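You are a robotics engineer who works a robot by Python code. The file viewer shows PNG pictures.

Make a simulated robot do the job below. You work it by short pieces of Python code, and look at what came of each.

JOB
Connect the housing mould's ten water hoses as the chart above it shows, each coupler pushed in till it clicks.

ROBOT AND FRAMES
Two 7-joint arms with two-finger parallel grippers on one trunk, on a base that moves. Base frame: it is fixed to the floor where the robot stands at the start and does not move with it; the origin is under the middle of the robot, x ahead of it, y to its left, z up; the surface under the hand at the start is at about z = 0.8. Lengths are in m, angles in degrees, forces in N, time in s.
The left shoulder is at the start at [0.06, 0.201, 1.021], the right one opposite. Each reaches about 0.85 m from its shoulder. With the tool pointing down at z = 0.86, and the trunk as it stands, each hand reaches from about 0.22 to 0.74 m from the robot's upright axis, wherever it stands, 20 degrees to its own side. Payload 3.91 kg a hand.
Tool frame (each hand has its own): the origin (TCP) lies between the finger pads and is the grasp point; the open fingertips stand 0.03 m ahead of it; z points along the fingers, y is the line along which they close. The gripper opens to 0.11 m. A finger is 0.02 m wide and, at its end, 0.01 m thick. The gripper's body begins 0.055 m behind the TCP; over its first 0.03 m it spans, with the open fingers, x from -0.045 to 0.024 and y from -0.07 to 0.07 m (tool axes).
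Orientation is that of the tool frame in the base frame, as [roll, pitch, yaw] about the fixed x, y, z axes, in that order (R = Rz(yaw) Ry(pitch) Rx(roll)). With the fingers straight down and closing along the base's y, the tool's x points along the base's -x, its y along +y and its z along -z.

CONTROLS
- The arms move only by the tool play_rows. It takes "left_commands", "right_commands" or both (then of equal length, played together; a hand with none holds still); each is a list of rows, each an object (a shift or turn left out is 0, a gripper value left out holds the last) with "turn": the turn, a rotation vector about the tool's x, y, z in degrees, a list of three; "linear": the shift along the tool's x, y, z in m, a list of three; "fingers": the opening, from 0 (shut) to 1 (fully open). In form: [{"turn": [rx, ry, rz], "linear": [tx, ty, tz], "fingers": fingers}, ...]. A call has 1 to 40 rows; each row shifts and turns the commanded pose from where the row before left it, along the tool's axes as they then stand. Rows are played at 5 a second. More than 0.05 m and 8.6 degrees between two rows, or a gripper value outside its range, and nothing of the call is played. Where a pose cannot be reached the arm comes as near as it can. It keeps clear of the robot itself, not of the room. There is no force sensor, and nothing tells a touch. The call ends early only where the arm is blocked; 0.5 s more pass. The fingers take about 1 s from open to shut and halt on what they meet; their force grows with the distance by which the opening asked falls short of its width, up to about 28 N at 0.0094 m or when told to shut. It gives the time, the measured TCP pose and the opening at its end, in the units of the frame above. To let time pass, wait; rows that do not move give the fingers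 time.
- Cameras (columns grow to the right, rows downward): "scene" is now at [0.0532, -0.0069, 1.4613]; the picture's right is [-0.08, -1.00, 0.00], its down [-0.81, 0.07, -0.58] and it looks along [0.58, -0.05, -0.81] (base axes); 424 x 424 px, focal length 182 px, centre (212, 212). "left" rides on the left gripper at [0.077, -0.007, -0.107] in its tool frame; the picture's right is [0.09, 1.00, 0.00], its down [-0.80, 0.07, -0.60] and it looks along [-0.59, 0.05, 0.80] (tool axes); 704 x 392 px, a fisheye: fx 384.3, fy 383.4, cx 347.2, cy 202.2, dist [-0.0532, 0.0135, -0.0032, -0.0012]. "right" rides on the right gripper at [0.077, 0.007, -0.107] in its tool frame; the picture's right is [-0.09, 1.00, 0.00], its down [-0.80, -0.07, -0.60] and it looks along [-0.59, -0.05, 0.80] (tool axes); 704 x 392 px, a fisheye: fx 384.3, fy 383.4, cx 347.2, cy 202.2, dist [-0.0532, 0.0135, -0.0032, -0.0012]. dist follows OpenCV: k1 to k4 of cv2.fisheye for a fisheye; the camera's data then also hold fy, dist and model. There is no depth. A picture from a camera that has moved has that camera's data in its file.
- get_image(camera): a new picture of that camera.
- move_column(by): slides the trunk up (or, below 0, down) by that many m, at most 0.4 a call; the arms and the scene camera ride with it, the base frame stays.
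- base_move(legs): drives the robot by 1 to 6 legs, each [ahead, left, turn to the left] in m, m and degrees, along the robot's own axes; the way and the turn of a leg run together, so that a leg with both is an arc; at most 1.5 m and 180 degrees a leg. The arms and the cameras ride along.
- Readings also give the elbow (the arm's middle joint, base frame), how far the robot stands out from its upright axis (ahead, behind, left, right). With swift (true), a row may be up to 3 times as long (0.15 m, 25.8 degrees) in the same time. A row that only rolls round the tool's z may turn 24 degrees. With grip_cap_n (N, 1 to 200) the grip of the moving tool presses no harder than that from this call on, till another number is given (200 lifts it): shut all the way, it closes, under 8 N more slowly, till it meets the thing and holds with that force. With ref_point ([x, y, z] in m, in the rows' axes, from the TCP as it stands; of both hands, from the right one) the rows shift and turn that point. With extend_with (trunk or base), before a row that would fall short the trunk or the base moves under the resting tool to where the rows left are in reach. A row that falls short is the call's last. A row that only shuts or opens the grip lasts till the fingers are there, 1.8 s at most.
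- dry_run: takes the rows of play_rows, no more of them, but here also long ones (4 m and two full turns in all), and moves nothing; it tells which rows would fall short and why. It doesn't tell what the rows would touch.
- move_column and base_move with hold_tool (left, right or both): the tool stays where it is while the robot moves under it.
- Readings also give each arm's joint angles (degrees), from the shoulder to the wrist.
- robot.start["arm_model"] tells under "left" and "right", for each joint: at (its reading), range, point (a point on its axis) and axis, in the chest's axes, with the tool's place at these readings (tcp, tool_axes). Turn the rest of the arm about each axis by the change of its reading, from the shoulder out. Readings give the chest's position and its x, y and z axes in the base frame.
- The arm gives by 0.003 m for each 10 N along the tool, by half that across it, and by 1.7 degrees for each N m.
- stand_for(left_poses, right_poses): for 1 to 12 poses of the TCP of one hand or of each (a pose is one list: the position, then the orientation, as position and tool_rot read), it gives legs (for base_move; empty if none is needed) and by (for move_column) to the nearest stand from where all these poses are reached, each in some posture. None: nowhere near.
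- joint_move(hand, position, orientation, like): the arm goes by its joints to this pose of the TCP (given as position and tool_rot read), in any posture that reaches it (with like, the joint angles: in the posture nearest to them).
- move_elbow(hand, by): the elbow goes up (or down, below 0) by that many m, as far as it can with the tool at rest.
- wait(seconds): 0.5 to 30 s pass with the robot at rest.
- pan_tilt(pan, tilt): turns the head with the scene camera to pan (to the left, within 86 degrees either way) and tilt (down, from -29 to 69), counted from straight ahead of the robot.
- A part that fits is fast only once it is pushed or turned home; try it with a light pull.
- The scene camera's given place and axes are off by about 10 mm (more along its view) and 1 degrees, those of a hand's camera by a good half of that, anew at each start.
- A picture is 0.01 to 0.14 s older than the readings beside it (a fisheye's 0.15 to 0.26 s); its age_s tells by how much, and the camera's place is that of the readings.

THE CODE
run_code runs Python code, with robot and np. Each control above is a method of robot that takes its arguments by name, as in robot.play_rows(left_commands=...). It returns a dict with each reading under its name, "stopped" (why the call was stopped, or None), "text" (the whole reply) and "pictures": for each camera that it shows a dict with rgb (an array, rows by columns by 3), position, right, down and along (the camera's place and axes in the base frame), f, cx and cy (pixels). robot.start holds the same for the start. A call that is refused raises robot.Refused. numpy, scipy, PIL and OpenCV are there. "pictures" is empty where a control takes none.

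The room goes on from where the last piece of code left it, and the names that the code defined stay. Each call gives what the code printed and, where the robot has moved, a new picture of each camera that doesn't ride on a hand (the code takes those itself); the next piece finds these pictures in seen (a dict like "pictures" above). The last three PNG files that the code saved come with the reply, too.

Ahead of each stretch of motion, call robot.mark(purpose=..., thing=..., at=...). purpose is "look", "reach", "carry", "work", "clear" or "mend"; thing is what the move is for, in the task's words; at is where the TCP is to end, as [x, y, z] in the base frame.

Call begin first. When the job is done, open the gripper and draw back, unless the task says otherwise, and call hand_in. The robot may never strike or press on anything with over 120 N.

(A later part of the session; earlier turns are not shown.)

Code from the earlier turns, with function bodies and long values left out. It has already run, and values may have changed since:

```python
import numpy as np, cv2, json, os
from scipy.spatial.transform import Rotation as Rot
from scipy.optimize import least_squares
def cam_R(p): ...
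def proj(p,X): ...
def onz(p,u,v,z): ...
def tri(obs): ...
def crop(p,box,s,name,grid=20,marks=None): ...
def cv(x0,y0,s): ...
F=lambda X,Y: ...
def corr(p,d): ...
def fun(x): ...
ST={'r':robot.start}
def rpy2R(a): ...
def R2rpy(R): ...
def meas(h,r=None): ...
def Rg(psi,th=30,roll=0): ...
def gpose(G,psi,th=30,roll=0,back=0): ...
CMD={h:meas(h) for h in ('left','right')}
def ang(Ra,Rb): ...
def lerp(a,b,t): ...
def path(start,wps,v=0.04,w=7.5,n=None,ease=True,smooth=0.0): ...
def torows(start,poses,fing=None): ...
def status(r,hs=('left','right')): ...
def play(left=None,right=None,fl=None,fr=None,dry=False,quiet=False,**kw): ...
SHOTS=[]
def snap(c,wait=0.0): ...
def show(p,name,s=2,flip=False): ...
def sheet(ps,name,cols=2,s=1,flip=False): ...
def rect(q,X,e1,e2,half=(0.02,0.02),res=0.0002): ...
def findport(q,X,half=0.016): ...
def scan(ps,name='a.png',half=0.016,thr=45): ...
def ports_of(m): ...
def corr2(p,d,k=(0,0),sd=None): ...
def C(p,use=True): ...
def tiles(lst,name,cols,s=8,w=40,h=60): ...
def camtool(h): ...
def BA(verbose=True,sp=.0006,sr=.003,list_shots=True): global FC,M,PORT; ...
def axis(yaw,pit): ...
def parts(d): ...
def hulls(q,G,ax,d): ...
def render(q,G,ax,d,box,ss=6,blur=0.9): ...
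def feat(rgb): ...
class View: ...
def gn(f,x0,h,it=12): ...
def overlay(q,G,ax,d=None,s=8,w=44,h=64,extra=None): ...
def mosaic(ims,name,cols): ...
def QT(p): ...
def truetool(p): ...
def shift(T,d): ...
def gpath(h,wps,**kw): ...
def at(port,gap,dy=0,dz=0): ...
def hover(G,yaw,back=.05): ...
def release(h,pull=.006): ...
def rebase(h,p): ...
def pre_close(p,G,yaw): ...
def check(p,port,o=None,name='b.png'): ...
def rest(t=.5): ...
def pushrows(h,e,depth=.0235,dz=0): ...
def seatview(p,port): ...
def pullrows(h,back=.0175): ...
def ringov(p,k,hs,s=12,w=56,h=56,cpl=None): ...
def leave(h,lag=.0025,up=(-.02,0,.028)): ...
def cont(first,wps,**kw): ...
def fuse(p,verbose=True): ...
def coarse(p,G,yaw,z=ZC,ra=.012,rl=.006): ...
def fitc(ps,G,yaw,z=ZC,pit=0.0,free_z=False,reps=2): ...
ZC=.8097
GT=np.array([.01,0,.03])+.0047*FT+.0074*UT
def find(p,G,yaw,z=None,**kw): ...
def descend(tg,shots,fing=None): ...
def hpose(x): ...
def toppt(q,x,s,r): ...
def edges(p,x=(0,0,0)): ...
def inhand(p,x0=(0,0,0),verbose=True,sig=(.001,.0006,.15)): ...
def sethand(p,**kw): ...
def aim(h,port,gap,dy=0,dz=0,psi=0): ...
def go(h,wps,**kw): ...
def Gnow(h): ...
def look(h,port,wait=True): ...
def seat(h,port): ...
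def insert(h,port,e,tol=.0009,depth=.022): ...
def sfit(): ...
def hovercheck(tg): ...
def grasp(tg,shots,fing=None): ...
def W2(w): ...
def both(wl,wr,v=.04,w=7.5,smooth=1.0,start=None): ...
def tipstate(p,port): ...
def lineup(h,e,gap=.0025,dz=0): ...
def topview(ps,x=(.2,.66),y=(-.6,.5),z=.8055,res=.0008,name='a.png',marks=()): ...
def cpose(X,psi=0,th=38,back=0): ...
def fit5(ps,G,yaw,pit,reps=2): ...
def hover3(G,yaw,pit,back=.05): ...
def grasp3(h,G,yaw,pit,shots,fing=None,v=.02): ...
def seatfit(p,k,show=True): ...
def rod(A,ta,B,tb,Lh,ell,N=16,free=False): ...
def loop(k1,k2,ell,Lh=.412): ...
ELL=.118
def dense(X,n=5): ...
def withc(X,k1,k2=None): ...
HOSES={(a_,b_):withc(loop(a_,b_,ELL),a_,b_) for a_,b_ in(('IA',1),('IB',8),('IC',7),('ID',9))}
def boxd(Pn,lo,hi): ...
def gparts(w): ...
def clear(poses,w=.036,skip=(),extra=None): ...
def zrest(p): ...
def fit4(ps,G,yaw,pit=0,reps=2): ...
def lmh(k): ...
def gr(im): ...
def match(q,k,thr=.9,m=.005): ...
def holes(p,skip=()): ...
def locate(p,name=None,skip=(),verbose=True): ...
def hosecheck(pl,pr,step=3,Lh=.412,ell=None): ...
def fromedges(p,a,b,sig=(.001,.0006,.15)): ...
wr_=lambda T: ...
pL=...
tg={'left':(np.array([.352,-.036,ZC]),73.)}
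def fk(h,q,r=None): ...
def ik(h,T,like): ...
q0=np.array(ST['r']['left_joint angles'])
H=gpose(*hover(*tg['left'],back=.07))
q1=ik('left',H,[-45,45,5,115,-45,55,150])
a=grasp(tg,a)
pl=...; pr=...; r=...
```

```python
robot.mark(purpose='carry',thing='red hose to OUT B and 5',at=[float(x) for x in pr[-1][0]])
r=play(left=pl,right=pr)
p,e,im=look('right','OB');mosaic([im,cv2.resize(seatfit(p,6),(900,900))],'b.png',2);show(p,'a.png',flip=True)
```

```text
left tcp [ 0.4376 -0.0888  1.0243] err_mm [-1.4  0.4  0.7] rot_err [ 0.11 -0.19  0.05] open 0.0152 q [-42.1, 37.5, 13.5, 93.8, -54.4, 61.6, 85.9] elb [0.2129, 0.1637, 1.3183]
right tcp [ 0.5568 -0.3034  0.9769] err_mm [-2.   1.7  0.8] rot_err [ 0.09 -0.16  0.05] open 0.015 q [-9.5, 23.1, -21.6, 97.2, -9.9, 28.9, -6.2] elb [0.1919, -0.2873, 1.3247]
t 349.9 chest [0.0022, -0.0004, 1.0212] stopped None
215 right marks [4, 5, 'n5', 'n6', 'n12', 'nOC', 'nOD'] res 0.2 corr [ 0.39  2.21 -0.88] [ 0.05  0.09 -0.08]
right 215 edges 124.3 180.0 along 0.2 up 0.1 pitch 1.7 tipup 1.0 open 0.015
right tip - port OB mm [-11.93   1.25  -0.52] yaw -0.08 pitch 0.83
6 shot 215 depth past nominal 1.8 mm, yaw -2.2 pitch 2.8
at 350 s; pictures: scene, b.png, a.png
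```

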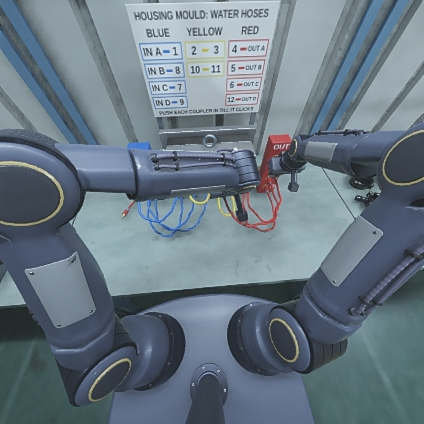

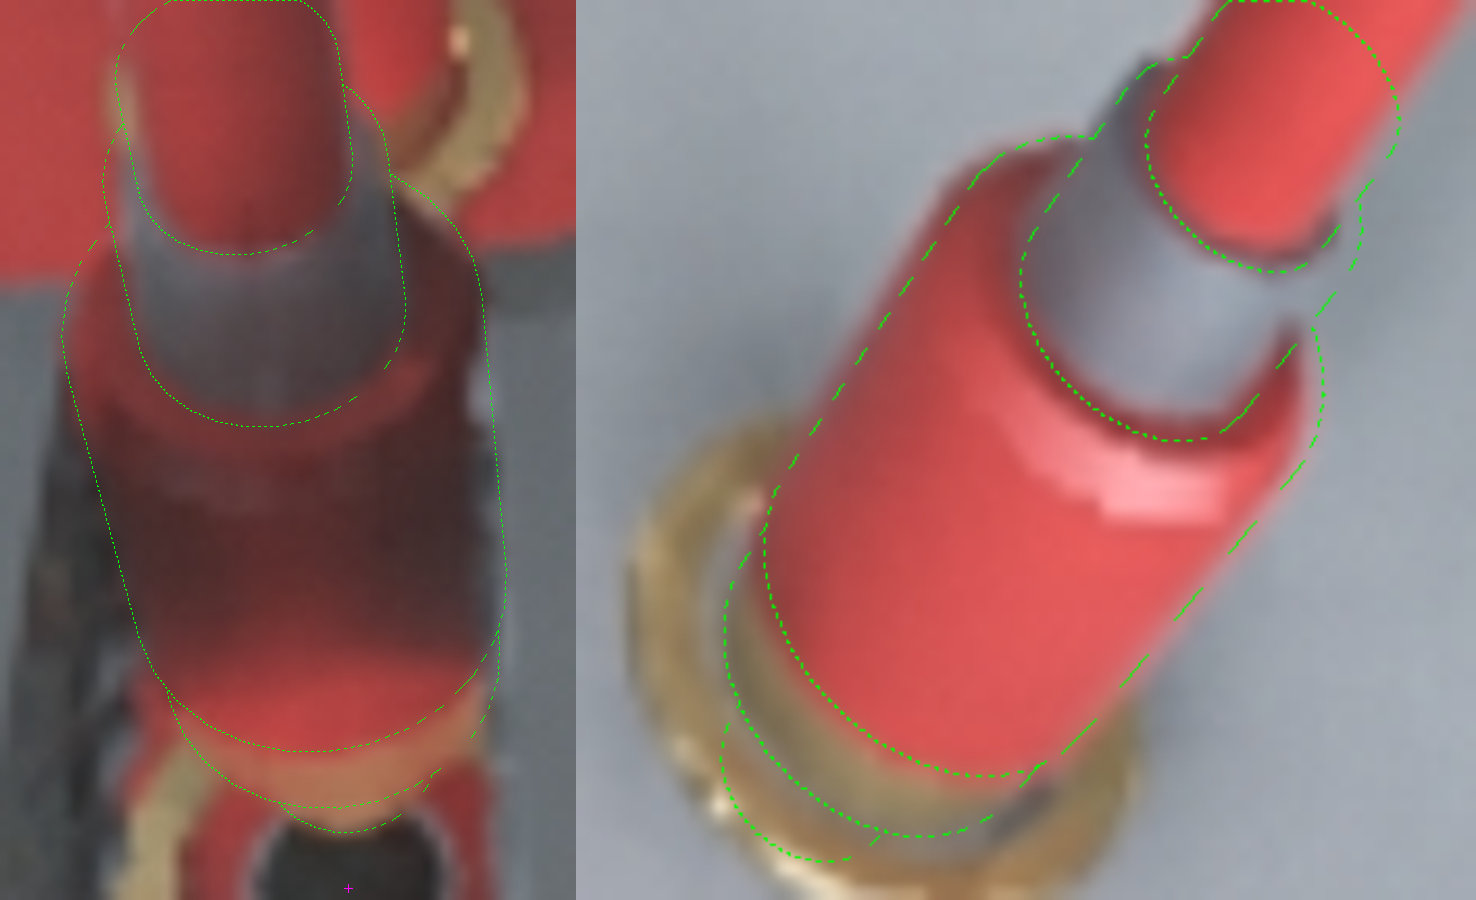

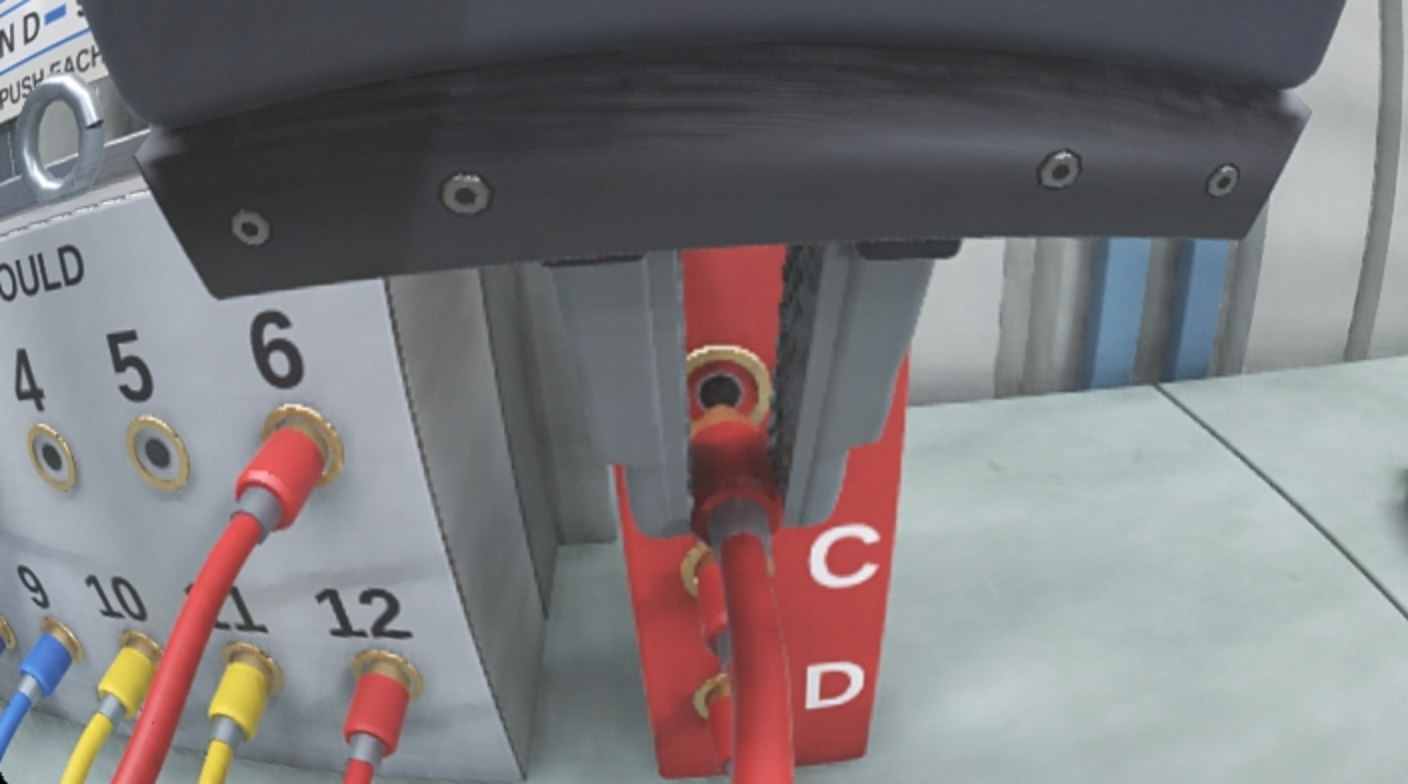

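```python
robot.mark(purpose='work',thing='red coupler into OUT B',at=[float(x) for x in aim('right','OB',-.012)[0]])
ok=insert('right','OB',e,tol=.0012);print(ok)
```

```text
216 right marks [4, 5, 'n5', 'n6', 'n12', 'nOC', 'nOD'] res 0.22 corr [-0.55  0.91 -0.17] [ 0.04  0.1  -0.11]
right 216 edges 124.6 180.1 along 0.3 up 0.2 pitch 1.6 tipup 1.0 open 0.015
right tip - port OB mm [-1.82  0.31  0.79] yaw -0.08 pitch 0.72
right 217 edges 123.8 180.3 along 0.3 up 0.2 pitch 2.4 tipup 1.4 open 0.015
right tip - port OB mm [11.33  0.18 -0.04] yaw -0.05 pitch -0.72
lag 10.7
right 218 edges 123.7 180.3 along 0.2 up 0.2 pitch 2.4 tipup 1.4 open 0.015
right tip - port OB mm [11.1   0.12  0.13] yaw -0.03 pitch 1.03
moved under the pull -0.2 mm
True
at 355 s; pictures: scene, b.png
```

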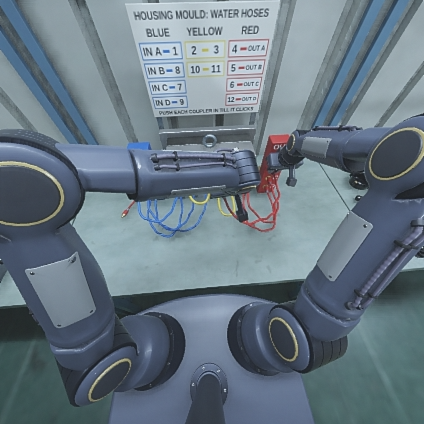

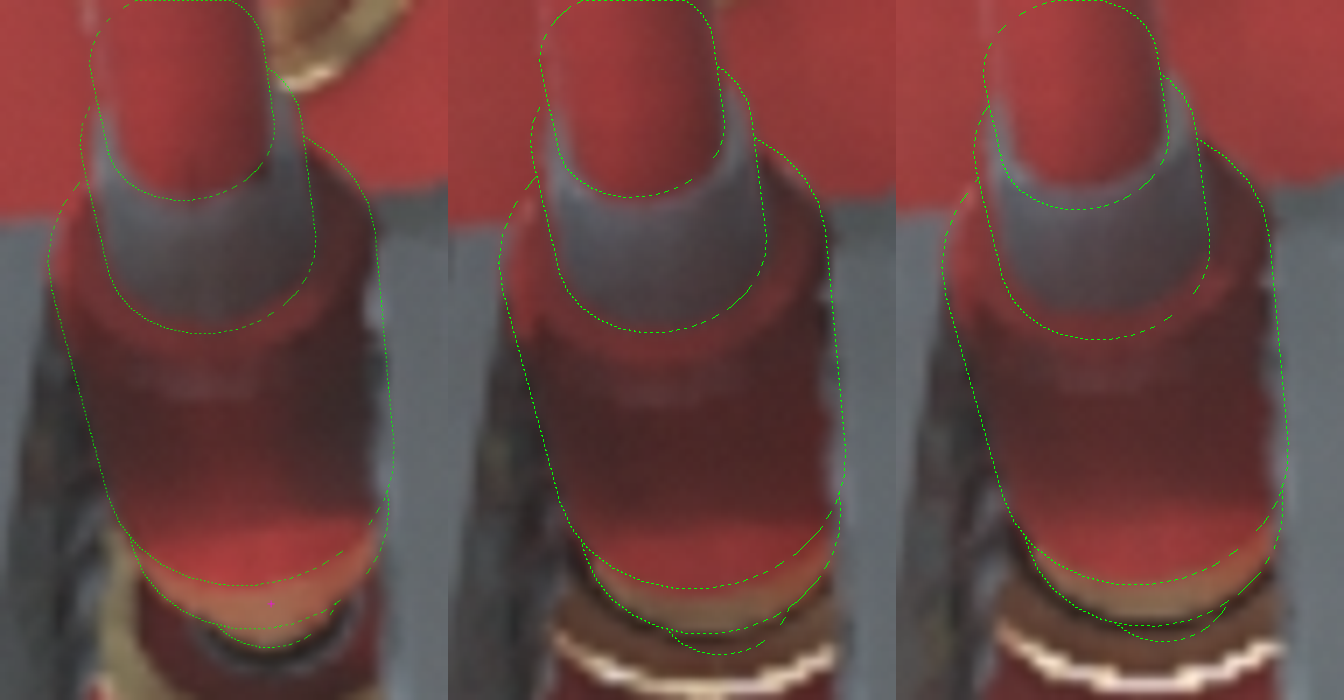

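```python
r0,r1=leave('right',.0022)
pr=cont(r0,[r1,((0.51,-0.37,1.03),-12),((0.42,-0.41,1.02),-45)],smooth=.8)
pl=[CMD['left']]*4+go('left',[((0.495,-0.132,0.975),0),aim('left',5,.04,dz=.003),aim('left',5,.012)],smooth=.8,v=.03)
print(len(pl),len(pr));clear(pl,w=.017);clear(pr)
N=max(len(pl),len(pr))
print(np.round([np.linalg.norm(pl[min(i,len(pl)-1)][0]-pr[min(i,len(pr)-1)][0]) for i in range(N)],3))
r=play(left=pl,right=pr,dry=True)
if 'every row' in r['text']:
    robot.mark(purpose='carry',thing='red coupler to port 5',at=[float(x) for x in pl[-1][0]])
    r=play(left=pl,right=pr,fr=.32)
    p,e,im=look('left',5);mosaic([im,cv2.resize(seatfit(p,'OB'),(900,900))],'b.png',2);show(p,'a.png',flip=True)
```

```text
11 12
finger-(6, 'OC') 22mm@10; finger-wall 28mm@10; body-wall 47mm@10; body-(2, 3) 64mm@10; finger-(2, 3) 66mm@4; body-(6, 'OC') 68mm@10 of 11
finger-wall 5mm@0; body-wall 16mm@0; finger-(6, 'OC') 44mm@0; wrist-wall 50mm@0; body-(6, 'OC') 80mm@0; finger-(12, 'OD') 95mm@0 of 12
[0.265 0.265 0.265 0.257 0.246 0.24  0.244 0.249 0.261 0.281 0.3   0.308]
every row is in reach
left tcp [ 0.559  -0.1421  0.9689] err_mm [ 0.8 -0.3  0.3] rot_err [ 0.26 -0.16 -0.25] open 0.0152 q [-35.7, 57.6, 13.1, 69.1, -57.5, 57.0, 70.3] elb [0.293, 0.1084, 1.2476]
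right tcp [ 0.4109 -0.4028  1.0443] err_mm [-1.3 -0.6  0.7] rot_err [ 0.17 -0.32  0.1 ] open 0.035 q [-22.0, -2.9, -31.4, 111.8, -49.8, 49.0, 57.9] elb [0.0448, -0.3222, 1.3365]
t 358.1 chest [0.0022, -0.003, 1.0208] stopped None
219 left marks [4, 'OA', 'n1', 'n2', 'n6', 'n7', 'n12', 'nOC', 'nOD'] res 0.22 corr [-0.06  2.   -0.49] [-0.14 -0.07  0.11]
left 219 edges 139.9 189.2 along 0.1 up 0.1 pitch -0.5 tipup -0.1 open 0.0152
left tip - port 5 mm [-10.4    0.52   0.65] yaw -0.29 pitch 0.27
OB shot 219 depth past nominal 0.9 mm, yaw 1.7 pitch 2.4
at 359 s; pictures: scene, b.png, a.png
```

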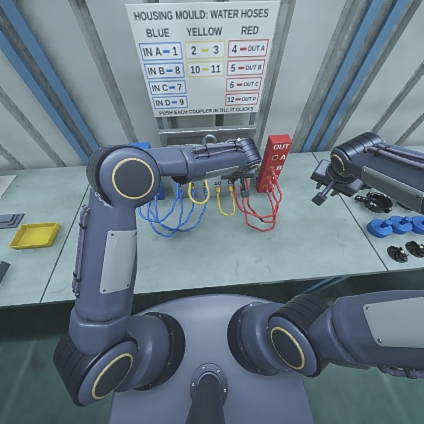

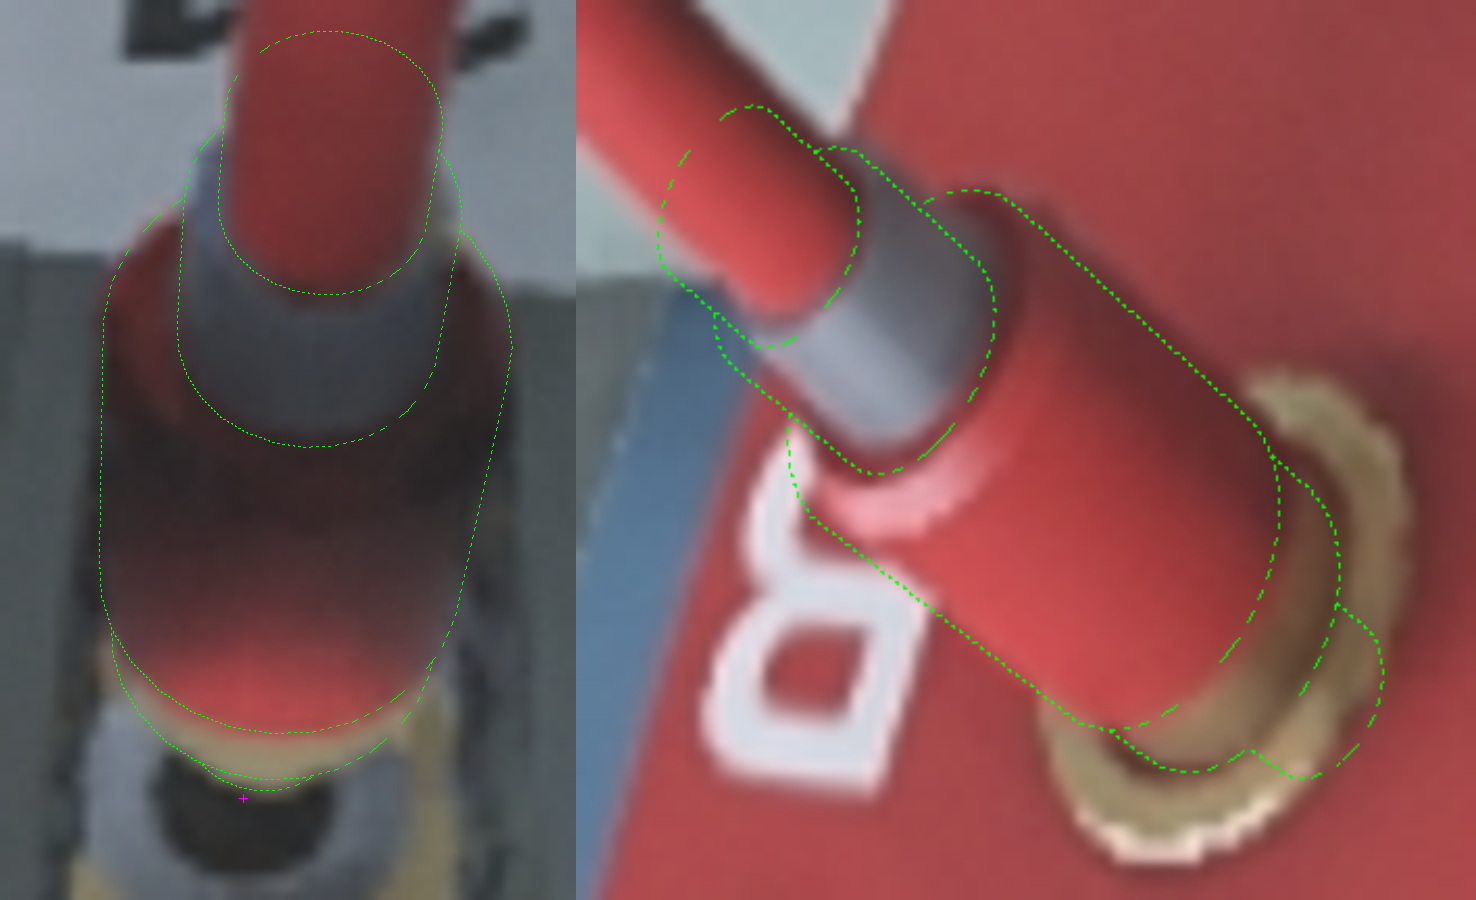

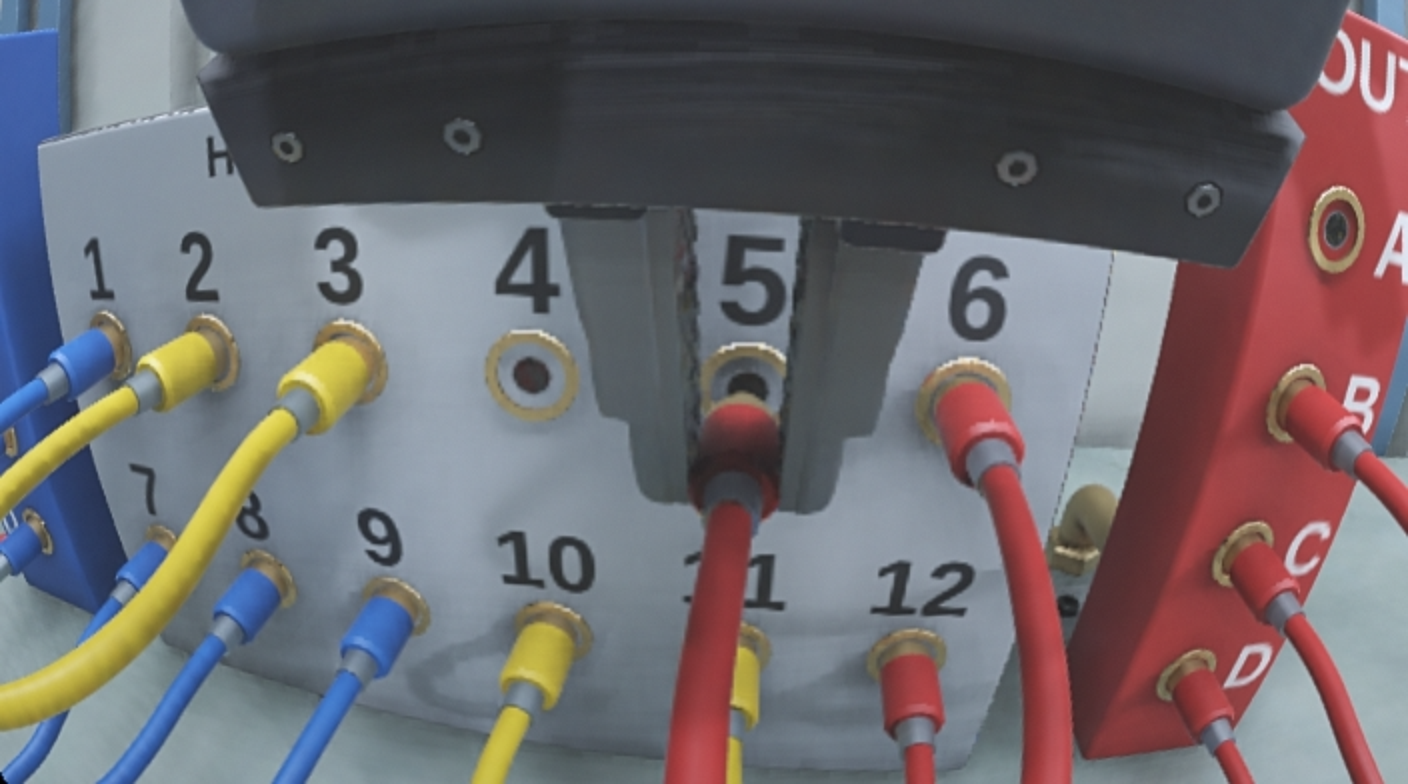

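```python
oo=[seatfit(p,k) for k in (2,3,9,12,'OC','OD')]
robot.mark(purpose='work',thing='red coupler into port 5',at=[float(x) for x in aim('left',5,-.012)[0]])
ok=insert('left',5,e,tol=.0012);print(ok)
mosaic(oo,'a.png',3)
HOSES[(5,'OB')]=withc(loop(5,'OB',ELL),5,'OB');X=HOSES[(5,'OB')];print(np.round(X.min(0),3),np.round(X.max(0),3))
```

```text
2 shot 219 depth past nominal 1.4 mm, yaw -8.2 pitch 0.4
3 shot 219 depth past nominal 2.5 mm, yaw -0.3 pitch 3.5
9 shot 219 depth past nominal 1.1 mm, yaw -1.6 pitch 2.2
12 shot 219 depth past nominal 1.1 mm, yaw 0.0 pitch 5.4
OC shot 219 depth past nominal -0.0 mm, yaw -0.2 pitch 0.8
OD shot 219 depth past nominal 0.0 mm, yaw 1.7 pitch 1.4
220 left marks [4, 'OA', 'n1', 'n2', 'n6', 'n7', 'n12', 'nOC', 'nOD'] res 0.23 corr [ 0.22  0.27 -0.02] [-0.15 -0.08  0.07]
left 220 edges 140.0 189.2 along 0.1 up 0.1 pitch -0.5 tipup -0.2 open 0.0152
left tip - port 5 mm [-2.53 -0.54 -0.86] yaw -0.28 pitch 0.19
left 221 edges 139.0 189.4 along 0.1 up 0.1 pitch 0.4 tipup 0.3 open 0.0152
left tip - port 5 mm [11.67 -0.1  -0.58] yaw -0.19 pitch -1.06
lag 10.3
left 222 edges 138.6 189.4 along 0.1 up 0.1 pitch 0.7 tipup 0.4 open 0.0152
left tip - port 5 mm [11.48 -0.04 -0.4 ] yaw -0.36 pitch 0.62
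moved under the pull -0.2 mm
True
[ 0.434 -0.306  0.869] [ 0.606 -0.141  0.953]
at 363 s; pictures: scene, b.png, a.png
```

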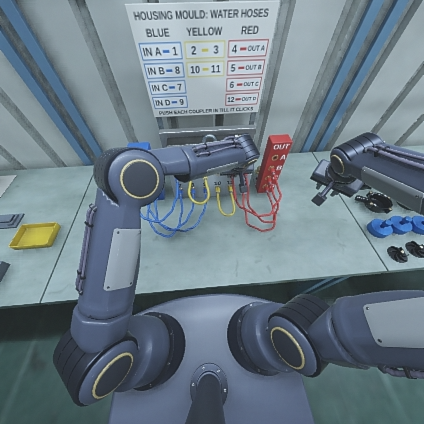

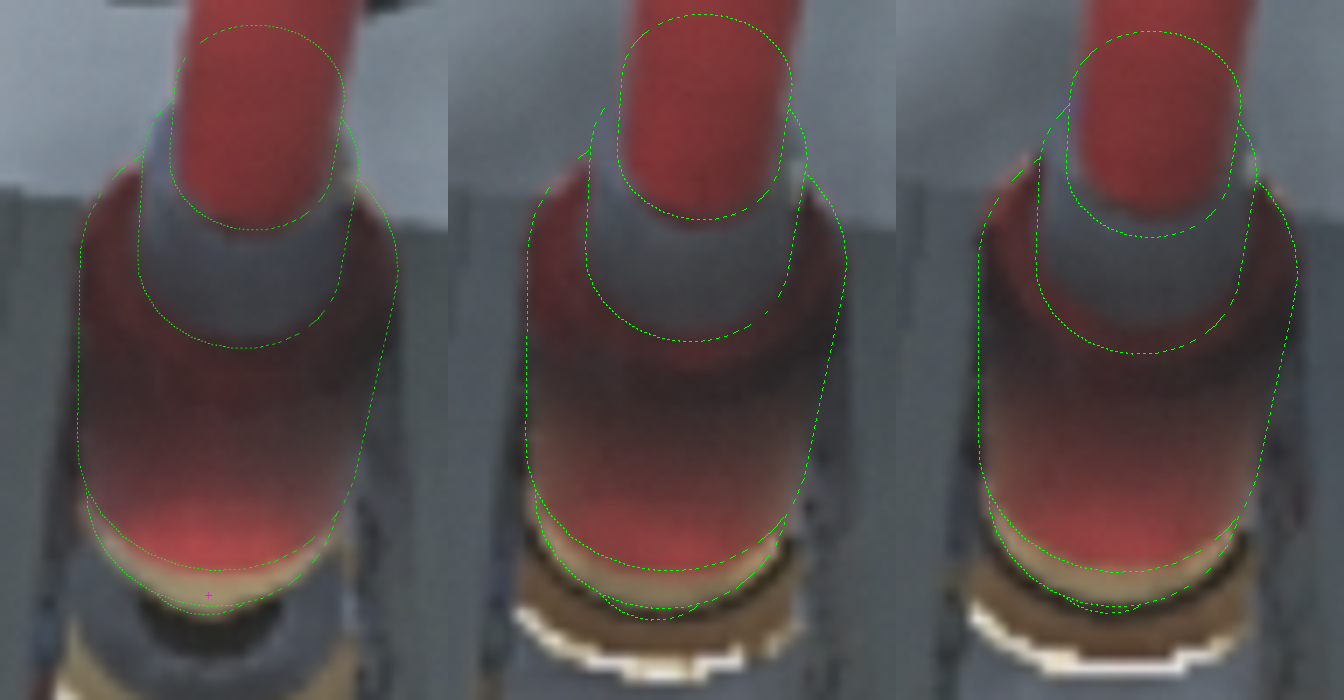

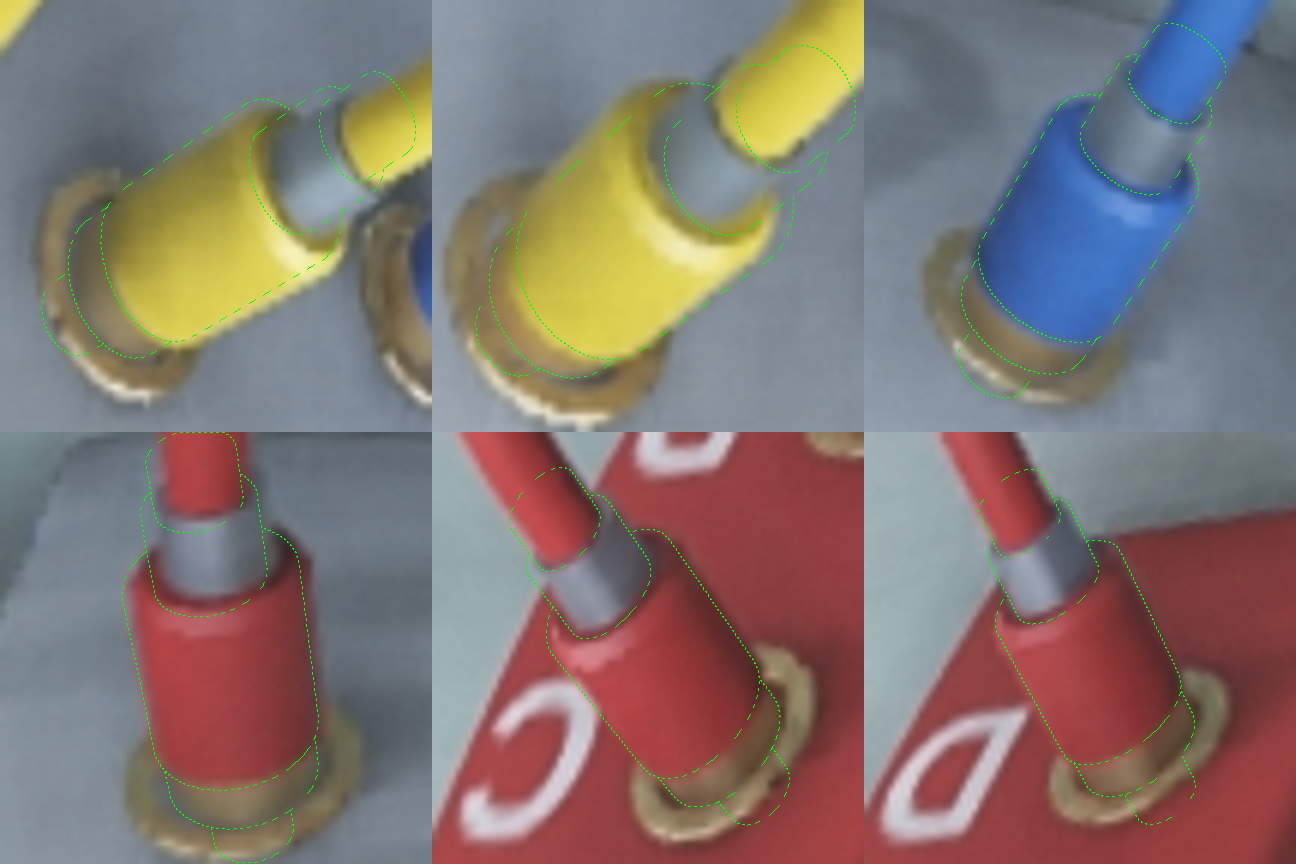

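```python
G4=np.array([.551,.321,ZC]);Y4=155.
g,y,im=fitc([SHOTS[pL['id']]],G4,Y4,z=ZC);mosaic(im,'b.png',1)
G4,Y4=g,y;PS=Y4-180;TH=10
r0,r1=leave('left',.0022)
H=(G4-.06*Rg(PS,TH)[:,2],PS,TH)
pl=cont(r0,[r1,((0.47,-0.08,1.04),0,22),((0.41,0.12,1.06),-10,12),((0.45,0.32,0.98),PS,TH),H],smooth=.8)
clear(pl);clear(pl[5:]);print(len(pl))
pg=cont(pl,[(G4,PS,TH)],v=.02);clear(pg[len(pl):])
r=play(left=pg,dry=True)
base=[pl[i] for i in (4,8,12,16,-1)]+[gpose(*w) for w in [(G4,PS,TH),((0.42,0.39,0.82),-22,TH),((0.26,0.42,0.82),-10,TH),((0.25,0.25,0.82),15,TH),((0.26,0.03,0.82),50,TH),((0.275,-0.17,0.812),70,TH)]]
r=play(left=base,dry=True)
r=play(left=base+[gpose(*w) for w in [((0.275,-0.15,0.87),65,TH),((0.33,0.0,0.95),50,5),((0.37,0.15,1.03),45,0),((0.36,0.02,0.95),60,15),((0.35,-0.10,0.86),73,30),((0.36,-0.08,0.81),73,30),((0.40,-0.07,1.0),28,30),((0.59,-0.088,0.945),0,30)]],dry=True)
r=play(left=base+[gpose(*w) for w in [((0.27,-0.32,0.82),65,TH),((0.27,-0.5,0.82),60,TH)]],dry=True)
```

```text
fit [0.5456 0.3194 0.8097] yaw 158.3 pitch 0.0 rms 0.71
finger-wall 5mm@0; finger-(6, 'OC') 13mm@0; finger-(5, 'OB') 13mm@0; body-wall 29mm@0; body-('IA', 1) 50mm@20; finger-('IA', 1) 56mm@16 of 23
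body-('IA', 1) 50mm@15; finger-('IA', 1) 56mm@11; finger-(5, 'OB') 58mm@0; body-('IB', 8) 59mm@17; finger-(2, 3) 65mm@0; body-wall 70mm@17 of 18
23
body-('IC', 7) 53mm@4; body-('IA', 1) 56mm@0; body-('IB', 8) 58mm@0; body-wall 60mm@4; wrist-wall 70mm@4; body-('ID', 9) 76mm@4 of 5
every row is in reach
left hand would fall short: row 10, 11 (row 10: the arm would meet the robot's body; short by 0.192 m and 30.0 degrees; another posture of the arm reaches the last pose; with extend_with the robot looks for a place from which the rows are in reach)
left hand would fall short: row 10, 11, 12 (row 10: the arm would meet the robot's body; short by 0.192 m and 30.0 degrees; another posture of the arm reaches the last pose; with extend_with the robot looks for a place from which the rows are in reach)
left hand would fall short: row 10, 11, 12, 13 (row 10: the arm would meet the robot's body; short by 0.192 m and 30.0 degrees; no clear posture reaches the last pose from here; it does with the base 0.0 m ahead and -0.2 to the left; with extend_with the robot looks for a place from which the rows are in reach)
at 363 s; pictures: scene, b.png
```

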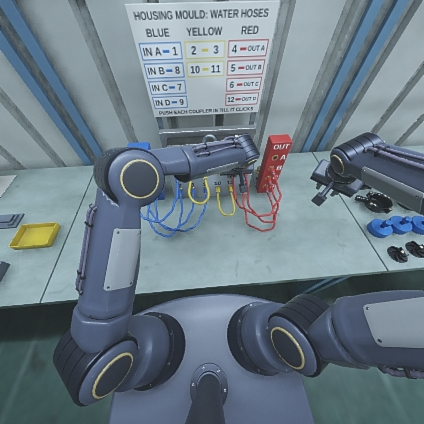

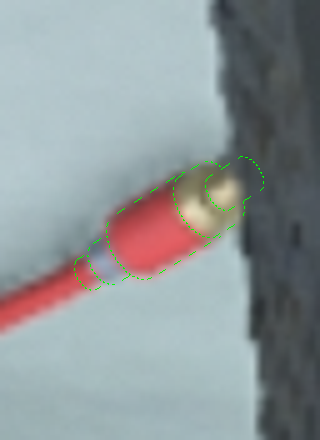

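```python
TH=0
H=(G4-.06*Rg(PS,TH)[:,2],PS,TH)
pl=cont(r0,[r1,((0.47,-0.08,1.04),0,20),((0.40,0.12,1.07),-10,8),((0.44,0.33,0.99),PS,TH),H],smooth=.8)
clear(pl[5:]);pg=cont(pl,[(G4,PS,TH)],v=.02);clear(pg[len(pl):])
b0=[pl[i] for i in (4,8,12,16,-1)]+[gpose(G4,PS,TH)]
after=[((0.29,-0.15,0.87),65,0),((0.34,0.0,0.95),50,0),((0.37,0.15,1.03),45,0),((0.36,0.02,0.95),60,15),((0.35,-0.10,0.86),73,30),((0.36,-0.08,0.81),73,30),((0.40,-0.07,1.0),28,30),((0.59,-0.088,0.945),0,30)]
V={'a':[((0.42,0.39,0.82),-22,0),((0.29,0.42,0.82),-12,0),((0.30,0.25,0.82),10,0),((0.30,0.03,0.82),45,0),((0.29,-0.17,0.812),68,0)],
'b':[((0.42,0.39,0.825),-22,-8),((0.27,0.41,0.83),-12,-20),((0.27,0.25,0.83),10,-20),((0.28,0.03,0.83),45,-15),((0.285,-0.17,0.812),68,0)]}
for k,w in V.items():
    print(k);r=play(left=b0+[gpose(*x) for x in w+after],dry=True);clear([gpose(*x) for x in [(G4,PS,TH)]+w],w=.017)
```

```text
body-wall 46mm@18; wrist-wall 46mm@18; body-('IA', 1) 47mm@16; body-('IB', 8) 50mm@18; finger-(5, 'OB') 58mm@0; finger-(2, 3) 65mm@0 of 19
body-wall 46mm@0; wrist-wall 46mm@0; body-('IC', 7) 49mm@2; body-('IA', 1) 49mm@0; body-('IB', 8) 50mm@0; body-('ID', 9) 66mm@3 of 4
a
every row is in reach
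body-wall 46mm@0; wrist-wall 46mm@0; body-('IC', 7) 49mm@0; body-('IB', 8) 50mm@0; body-('IA', 1) 55mm@3; body-('ID', 9) 66mm@0 of 6
b
every row is in reach
body-wall 46mm@0; wrist-wall 46mm@0; body-('IC', 7) 49mm@0; body-('IB', 8) 50mm@0; body-('IA', 1) 53mm@3; wrist-('IA', 1) 63mm@3 of 6
at 363 s; pictures: scene
```

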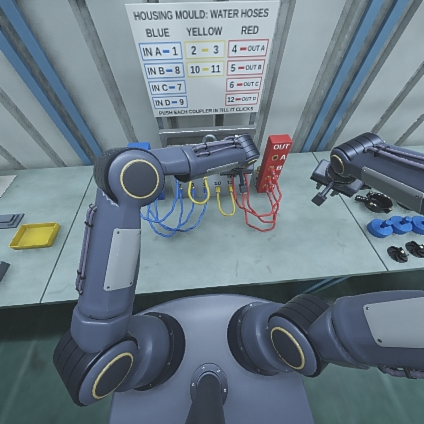

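```python
TH=8
H=(G4-.06*Rg(PS,TH)[:,2],PS,TH)
pl=cont(r0,[r1,((0.47,-0.08,1.04),0,20),((0.385,0.12,1.07),-10,8),((0.42,0.34,1.0),PS,TH),H],smooth=.8)
clear(pl[5:]);r=play(left=pl,dry=True)
if 'every row' in r['text']:
    robot.mark(purpose='reach',thing='red hose for 4 - OUT A, near coupler',at=[float(x) for x in pl[-1][0]])
    r=play(left=pl,fl=.34)
    rest();p=fuse(snap('left'));show(p,'a.png',flip=True)
    g,y,im=find(p,G4,Y4);mosaic(im,'b.png',1)
```

```text
body-('IA', 1) 53mm@17; finger-(5, 'OB') 57mm@0; body-('IB', 8) 57mm@19; finger-(2, 3) 64mm@0; body-wall 65mm@19; finger-wall 70mm@0 of 20
every row is in reach
left tcp [0.5388 0.3239 0.8985] err_mm [2.2 0.9 3.4] rot_err [ 0.   -0.   -0.07] open 0.0373 q [14.9, 34.5, 4.1, 85.8, -22.5, 50.8, -21.9] elb [0.2458, 0.3432, 1.2636]
t 368.5 chest [0.0021, -0.0004, 1.0199] stopped None
no ports seen
  cam-cmd [ 2.1 -0.   2.6] read-cmd [2.  1.4 3.4]
fit [0.5463 0.3204 0.8097] yaw 156.3 pitch 0.0 rms 0.67
at 369 s; pictures: scene, a.png, b.png
```

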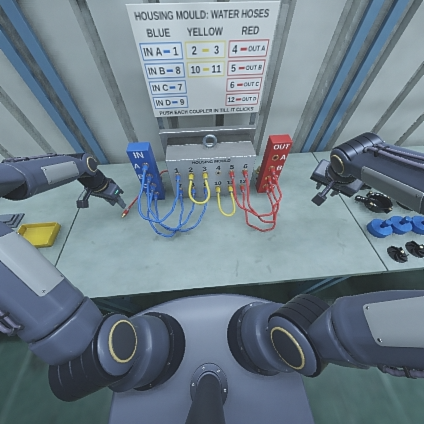

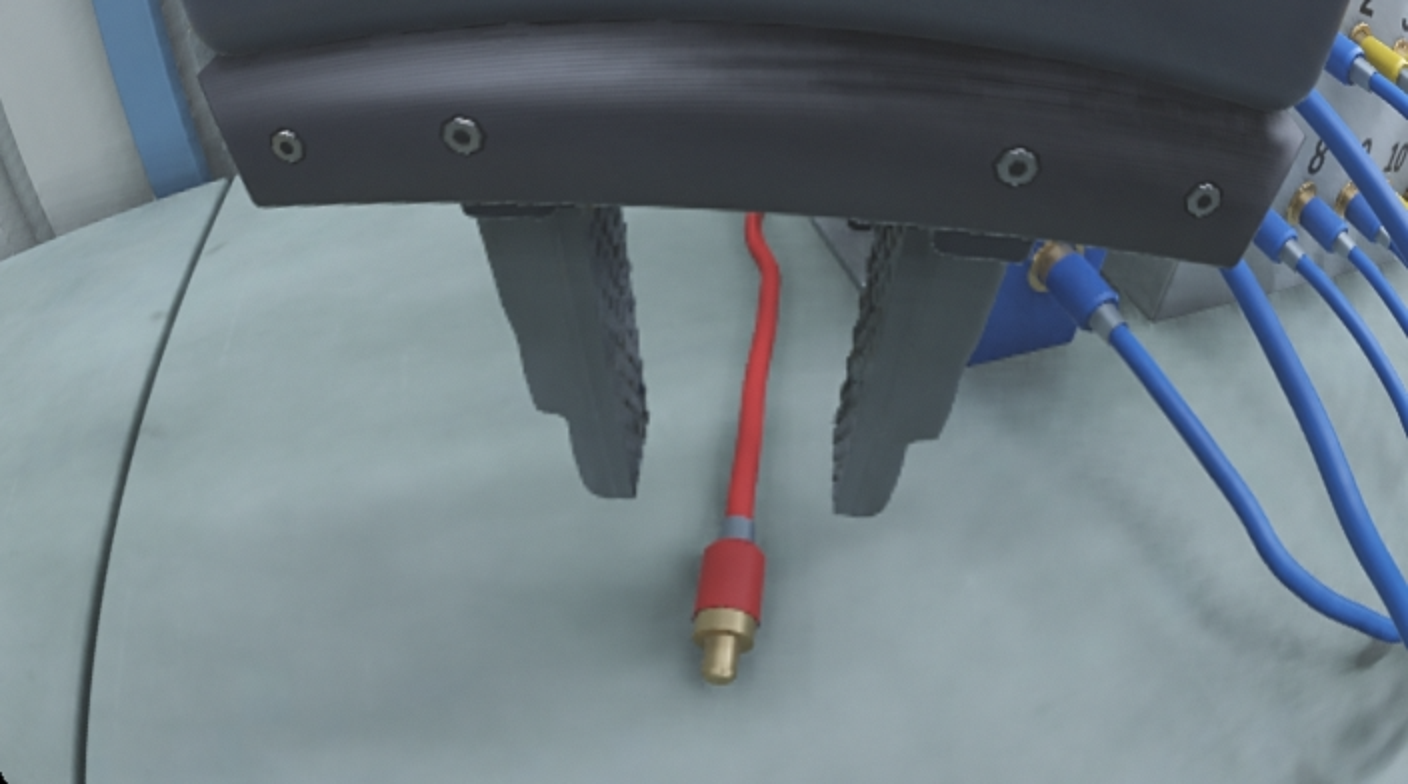

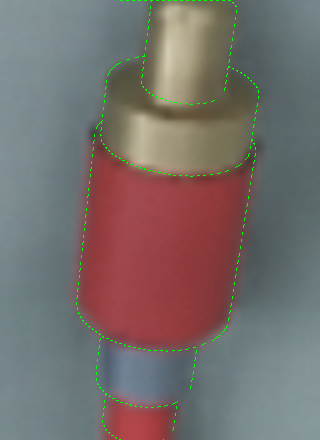

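```python
rebase('left',p);PS=y-180
pd=gpath('left',[(g+[0,0,.0005],PS,TH)],v=.02)
r=play(left=pd+[pd[-1]]*5,fl=[.34]*len(pd)+[0]*5,quiet=True)
print(r['left_opening'])
if .013<r['left_opening']<.018:
    pl=go('left',[((0.52,0.333,0.818),PS,5),((0.245,0.46,0.818),-18,-5)],smooth=1.0,v=.028)
    clear(pl,w=.017)
    nxt=[gpose(*w) for w in [((0.28,0.36,0.82),10,-5),((0.30,0.2,0.82),35,-5),((0.30,0.03,0.82),55,0),((0.29,-0.17,0.812),70,5)]]
    r=play(left=pl+nxt,dry=True)
    if 'every row' in r['text']:
        robot.mark(purpose='carry',thing='red hose for 4 - OUT A, out from behind the mould',at=[float(x) for x in pl[-1][0]])
        r=play(left=pl);rest()
        sc=snap('scene');topview([sc],x=(.18,.9),y=(-.1,.75),z=.807,res=.0008,name='a.png')
        p=snap('left');show(p,'b.png',flip=True)
```

```text
0.0151
body-('IC', 7) 56mm@0; body-('IB', 8) 61mm@0; body-('IA', 1) 65mm@0; body-wall 70mm@0; wrist-wall 77mm@0; body-('ID', 9) 82mm@0 of 13
every row is in reach
left tcp [0.2502 0.4578 0.8431] err_mm [ 0.9 -0.8 -0.5] rot_err [-0.16 -0.16 -0.09] open 0.0151 q [40.0, 14.1, -8.9, 120.1, -27.0, 35.7, -45.0] elb [0.1236, 0.3619, 1.3114]
t 375.4 chest [0.0021, 0.0001, 1.0205] stopped None
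at 376 s; pictures: scene, a.png, b.png
```

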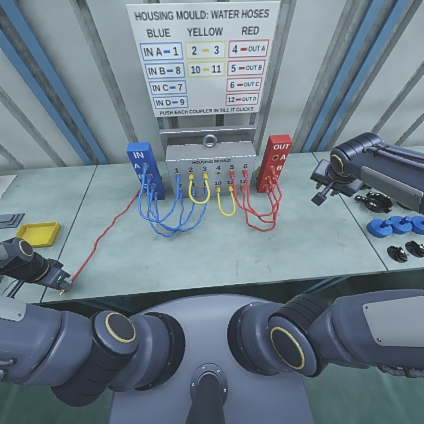

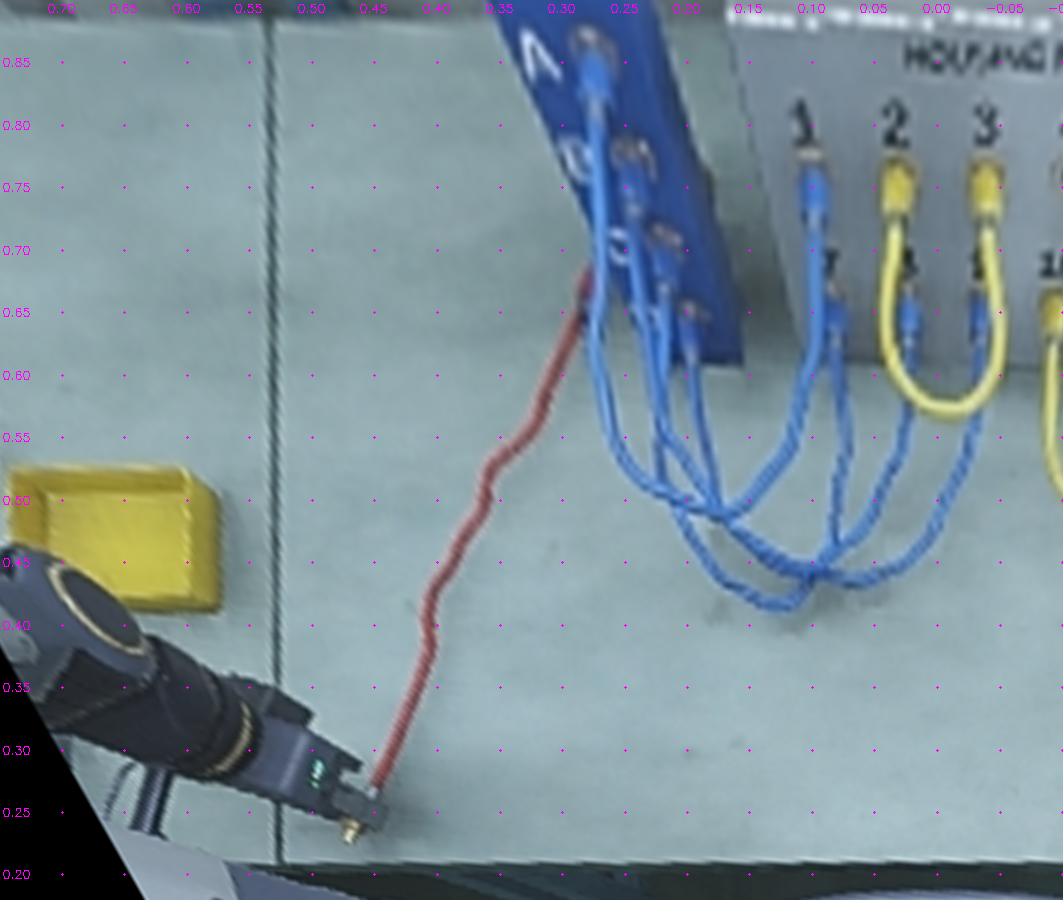

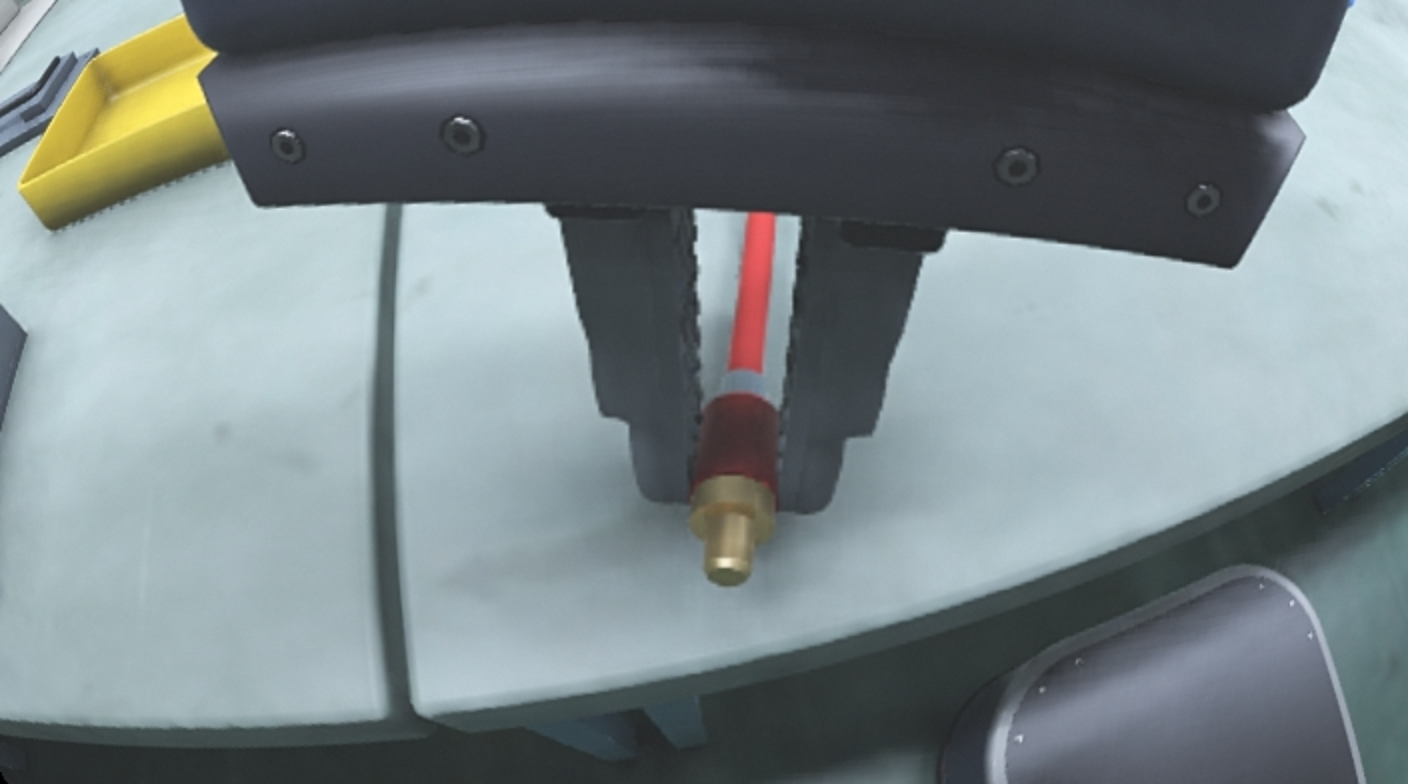

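```python
pl=go('left',[((0.265,0.37,0.82),12,-8),((0.28,0.2,0.82),38,-10),((0.28,0.03,0.82),58,-5),((0.28,-0.13,0.82),70,3),((0.28,-0.17,0.8115),72,6)],smooth=1.0,v=.032)
clear(pl,w=.017);print(len(pl))
after=[((0.285,-0.16,0.87),68,3),((0.33,0.0,0.95),55,0),((0.36,0.15,1.02),45,0),((0.36,0.02,0.95),60,15),((0.35,-0.10,0.86),73,30),((0.36,-0.08,0.81),73,30),((0.40,-0.07,1.0),28,30),((0.59,-0.088,0.945),0,30)]
r=play(left=pl+[gpose(*w) for w in after],dry=True)
if 'every row' in r['text']:
    robot.mark(purpose='carry',thing='red hose for 4 - OUT A, to the front of the bench',at=[float(x) for x in pl[-1][0]])
    r=play(left=pl);rest()
    sc=snap('scene');topview([sc],x=(.18,.9),y=(-.35,.7),z=.807,res=.0008,name='a.png')
    p=snap('left');show(p,'b.png',flip=True)
```

```text
body-('IA', 1) 49mm@10; body-('IB', 8) 72mm@10; wrist-('IA', 1) 75mm@10; body-('IC', 7) 85mm@9; body-(5, 'OB') 88mm@21; body-(6, 'OC') 90mm@21 of 22
22
every row is in reach
left tcp [ 0.2771 -0.1708  0.8374] err_mm [-2.7 -0.3 -0.1] rot_err [-0.22 -0.03  0.09] open 0.0151 q [-67.7, 60.9, -9.5, 93.8, -7.3, 47.5, 139.1] elb [0.1713, 0.0008, 1.2718]
t 380.9 chest [0.0014, -0.0008, 1.0204] stopped None
at 381 s; pictures: scene, a.png, b.png
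```

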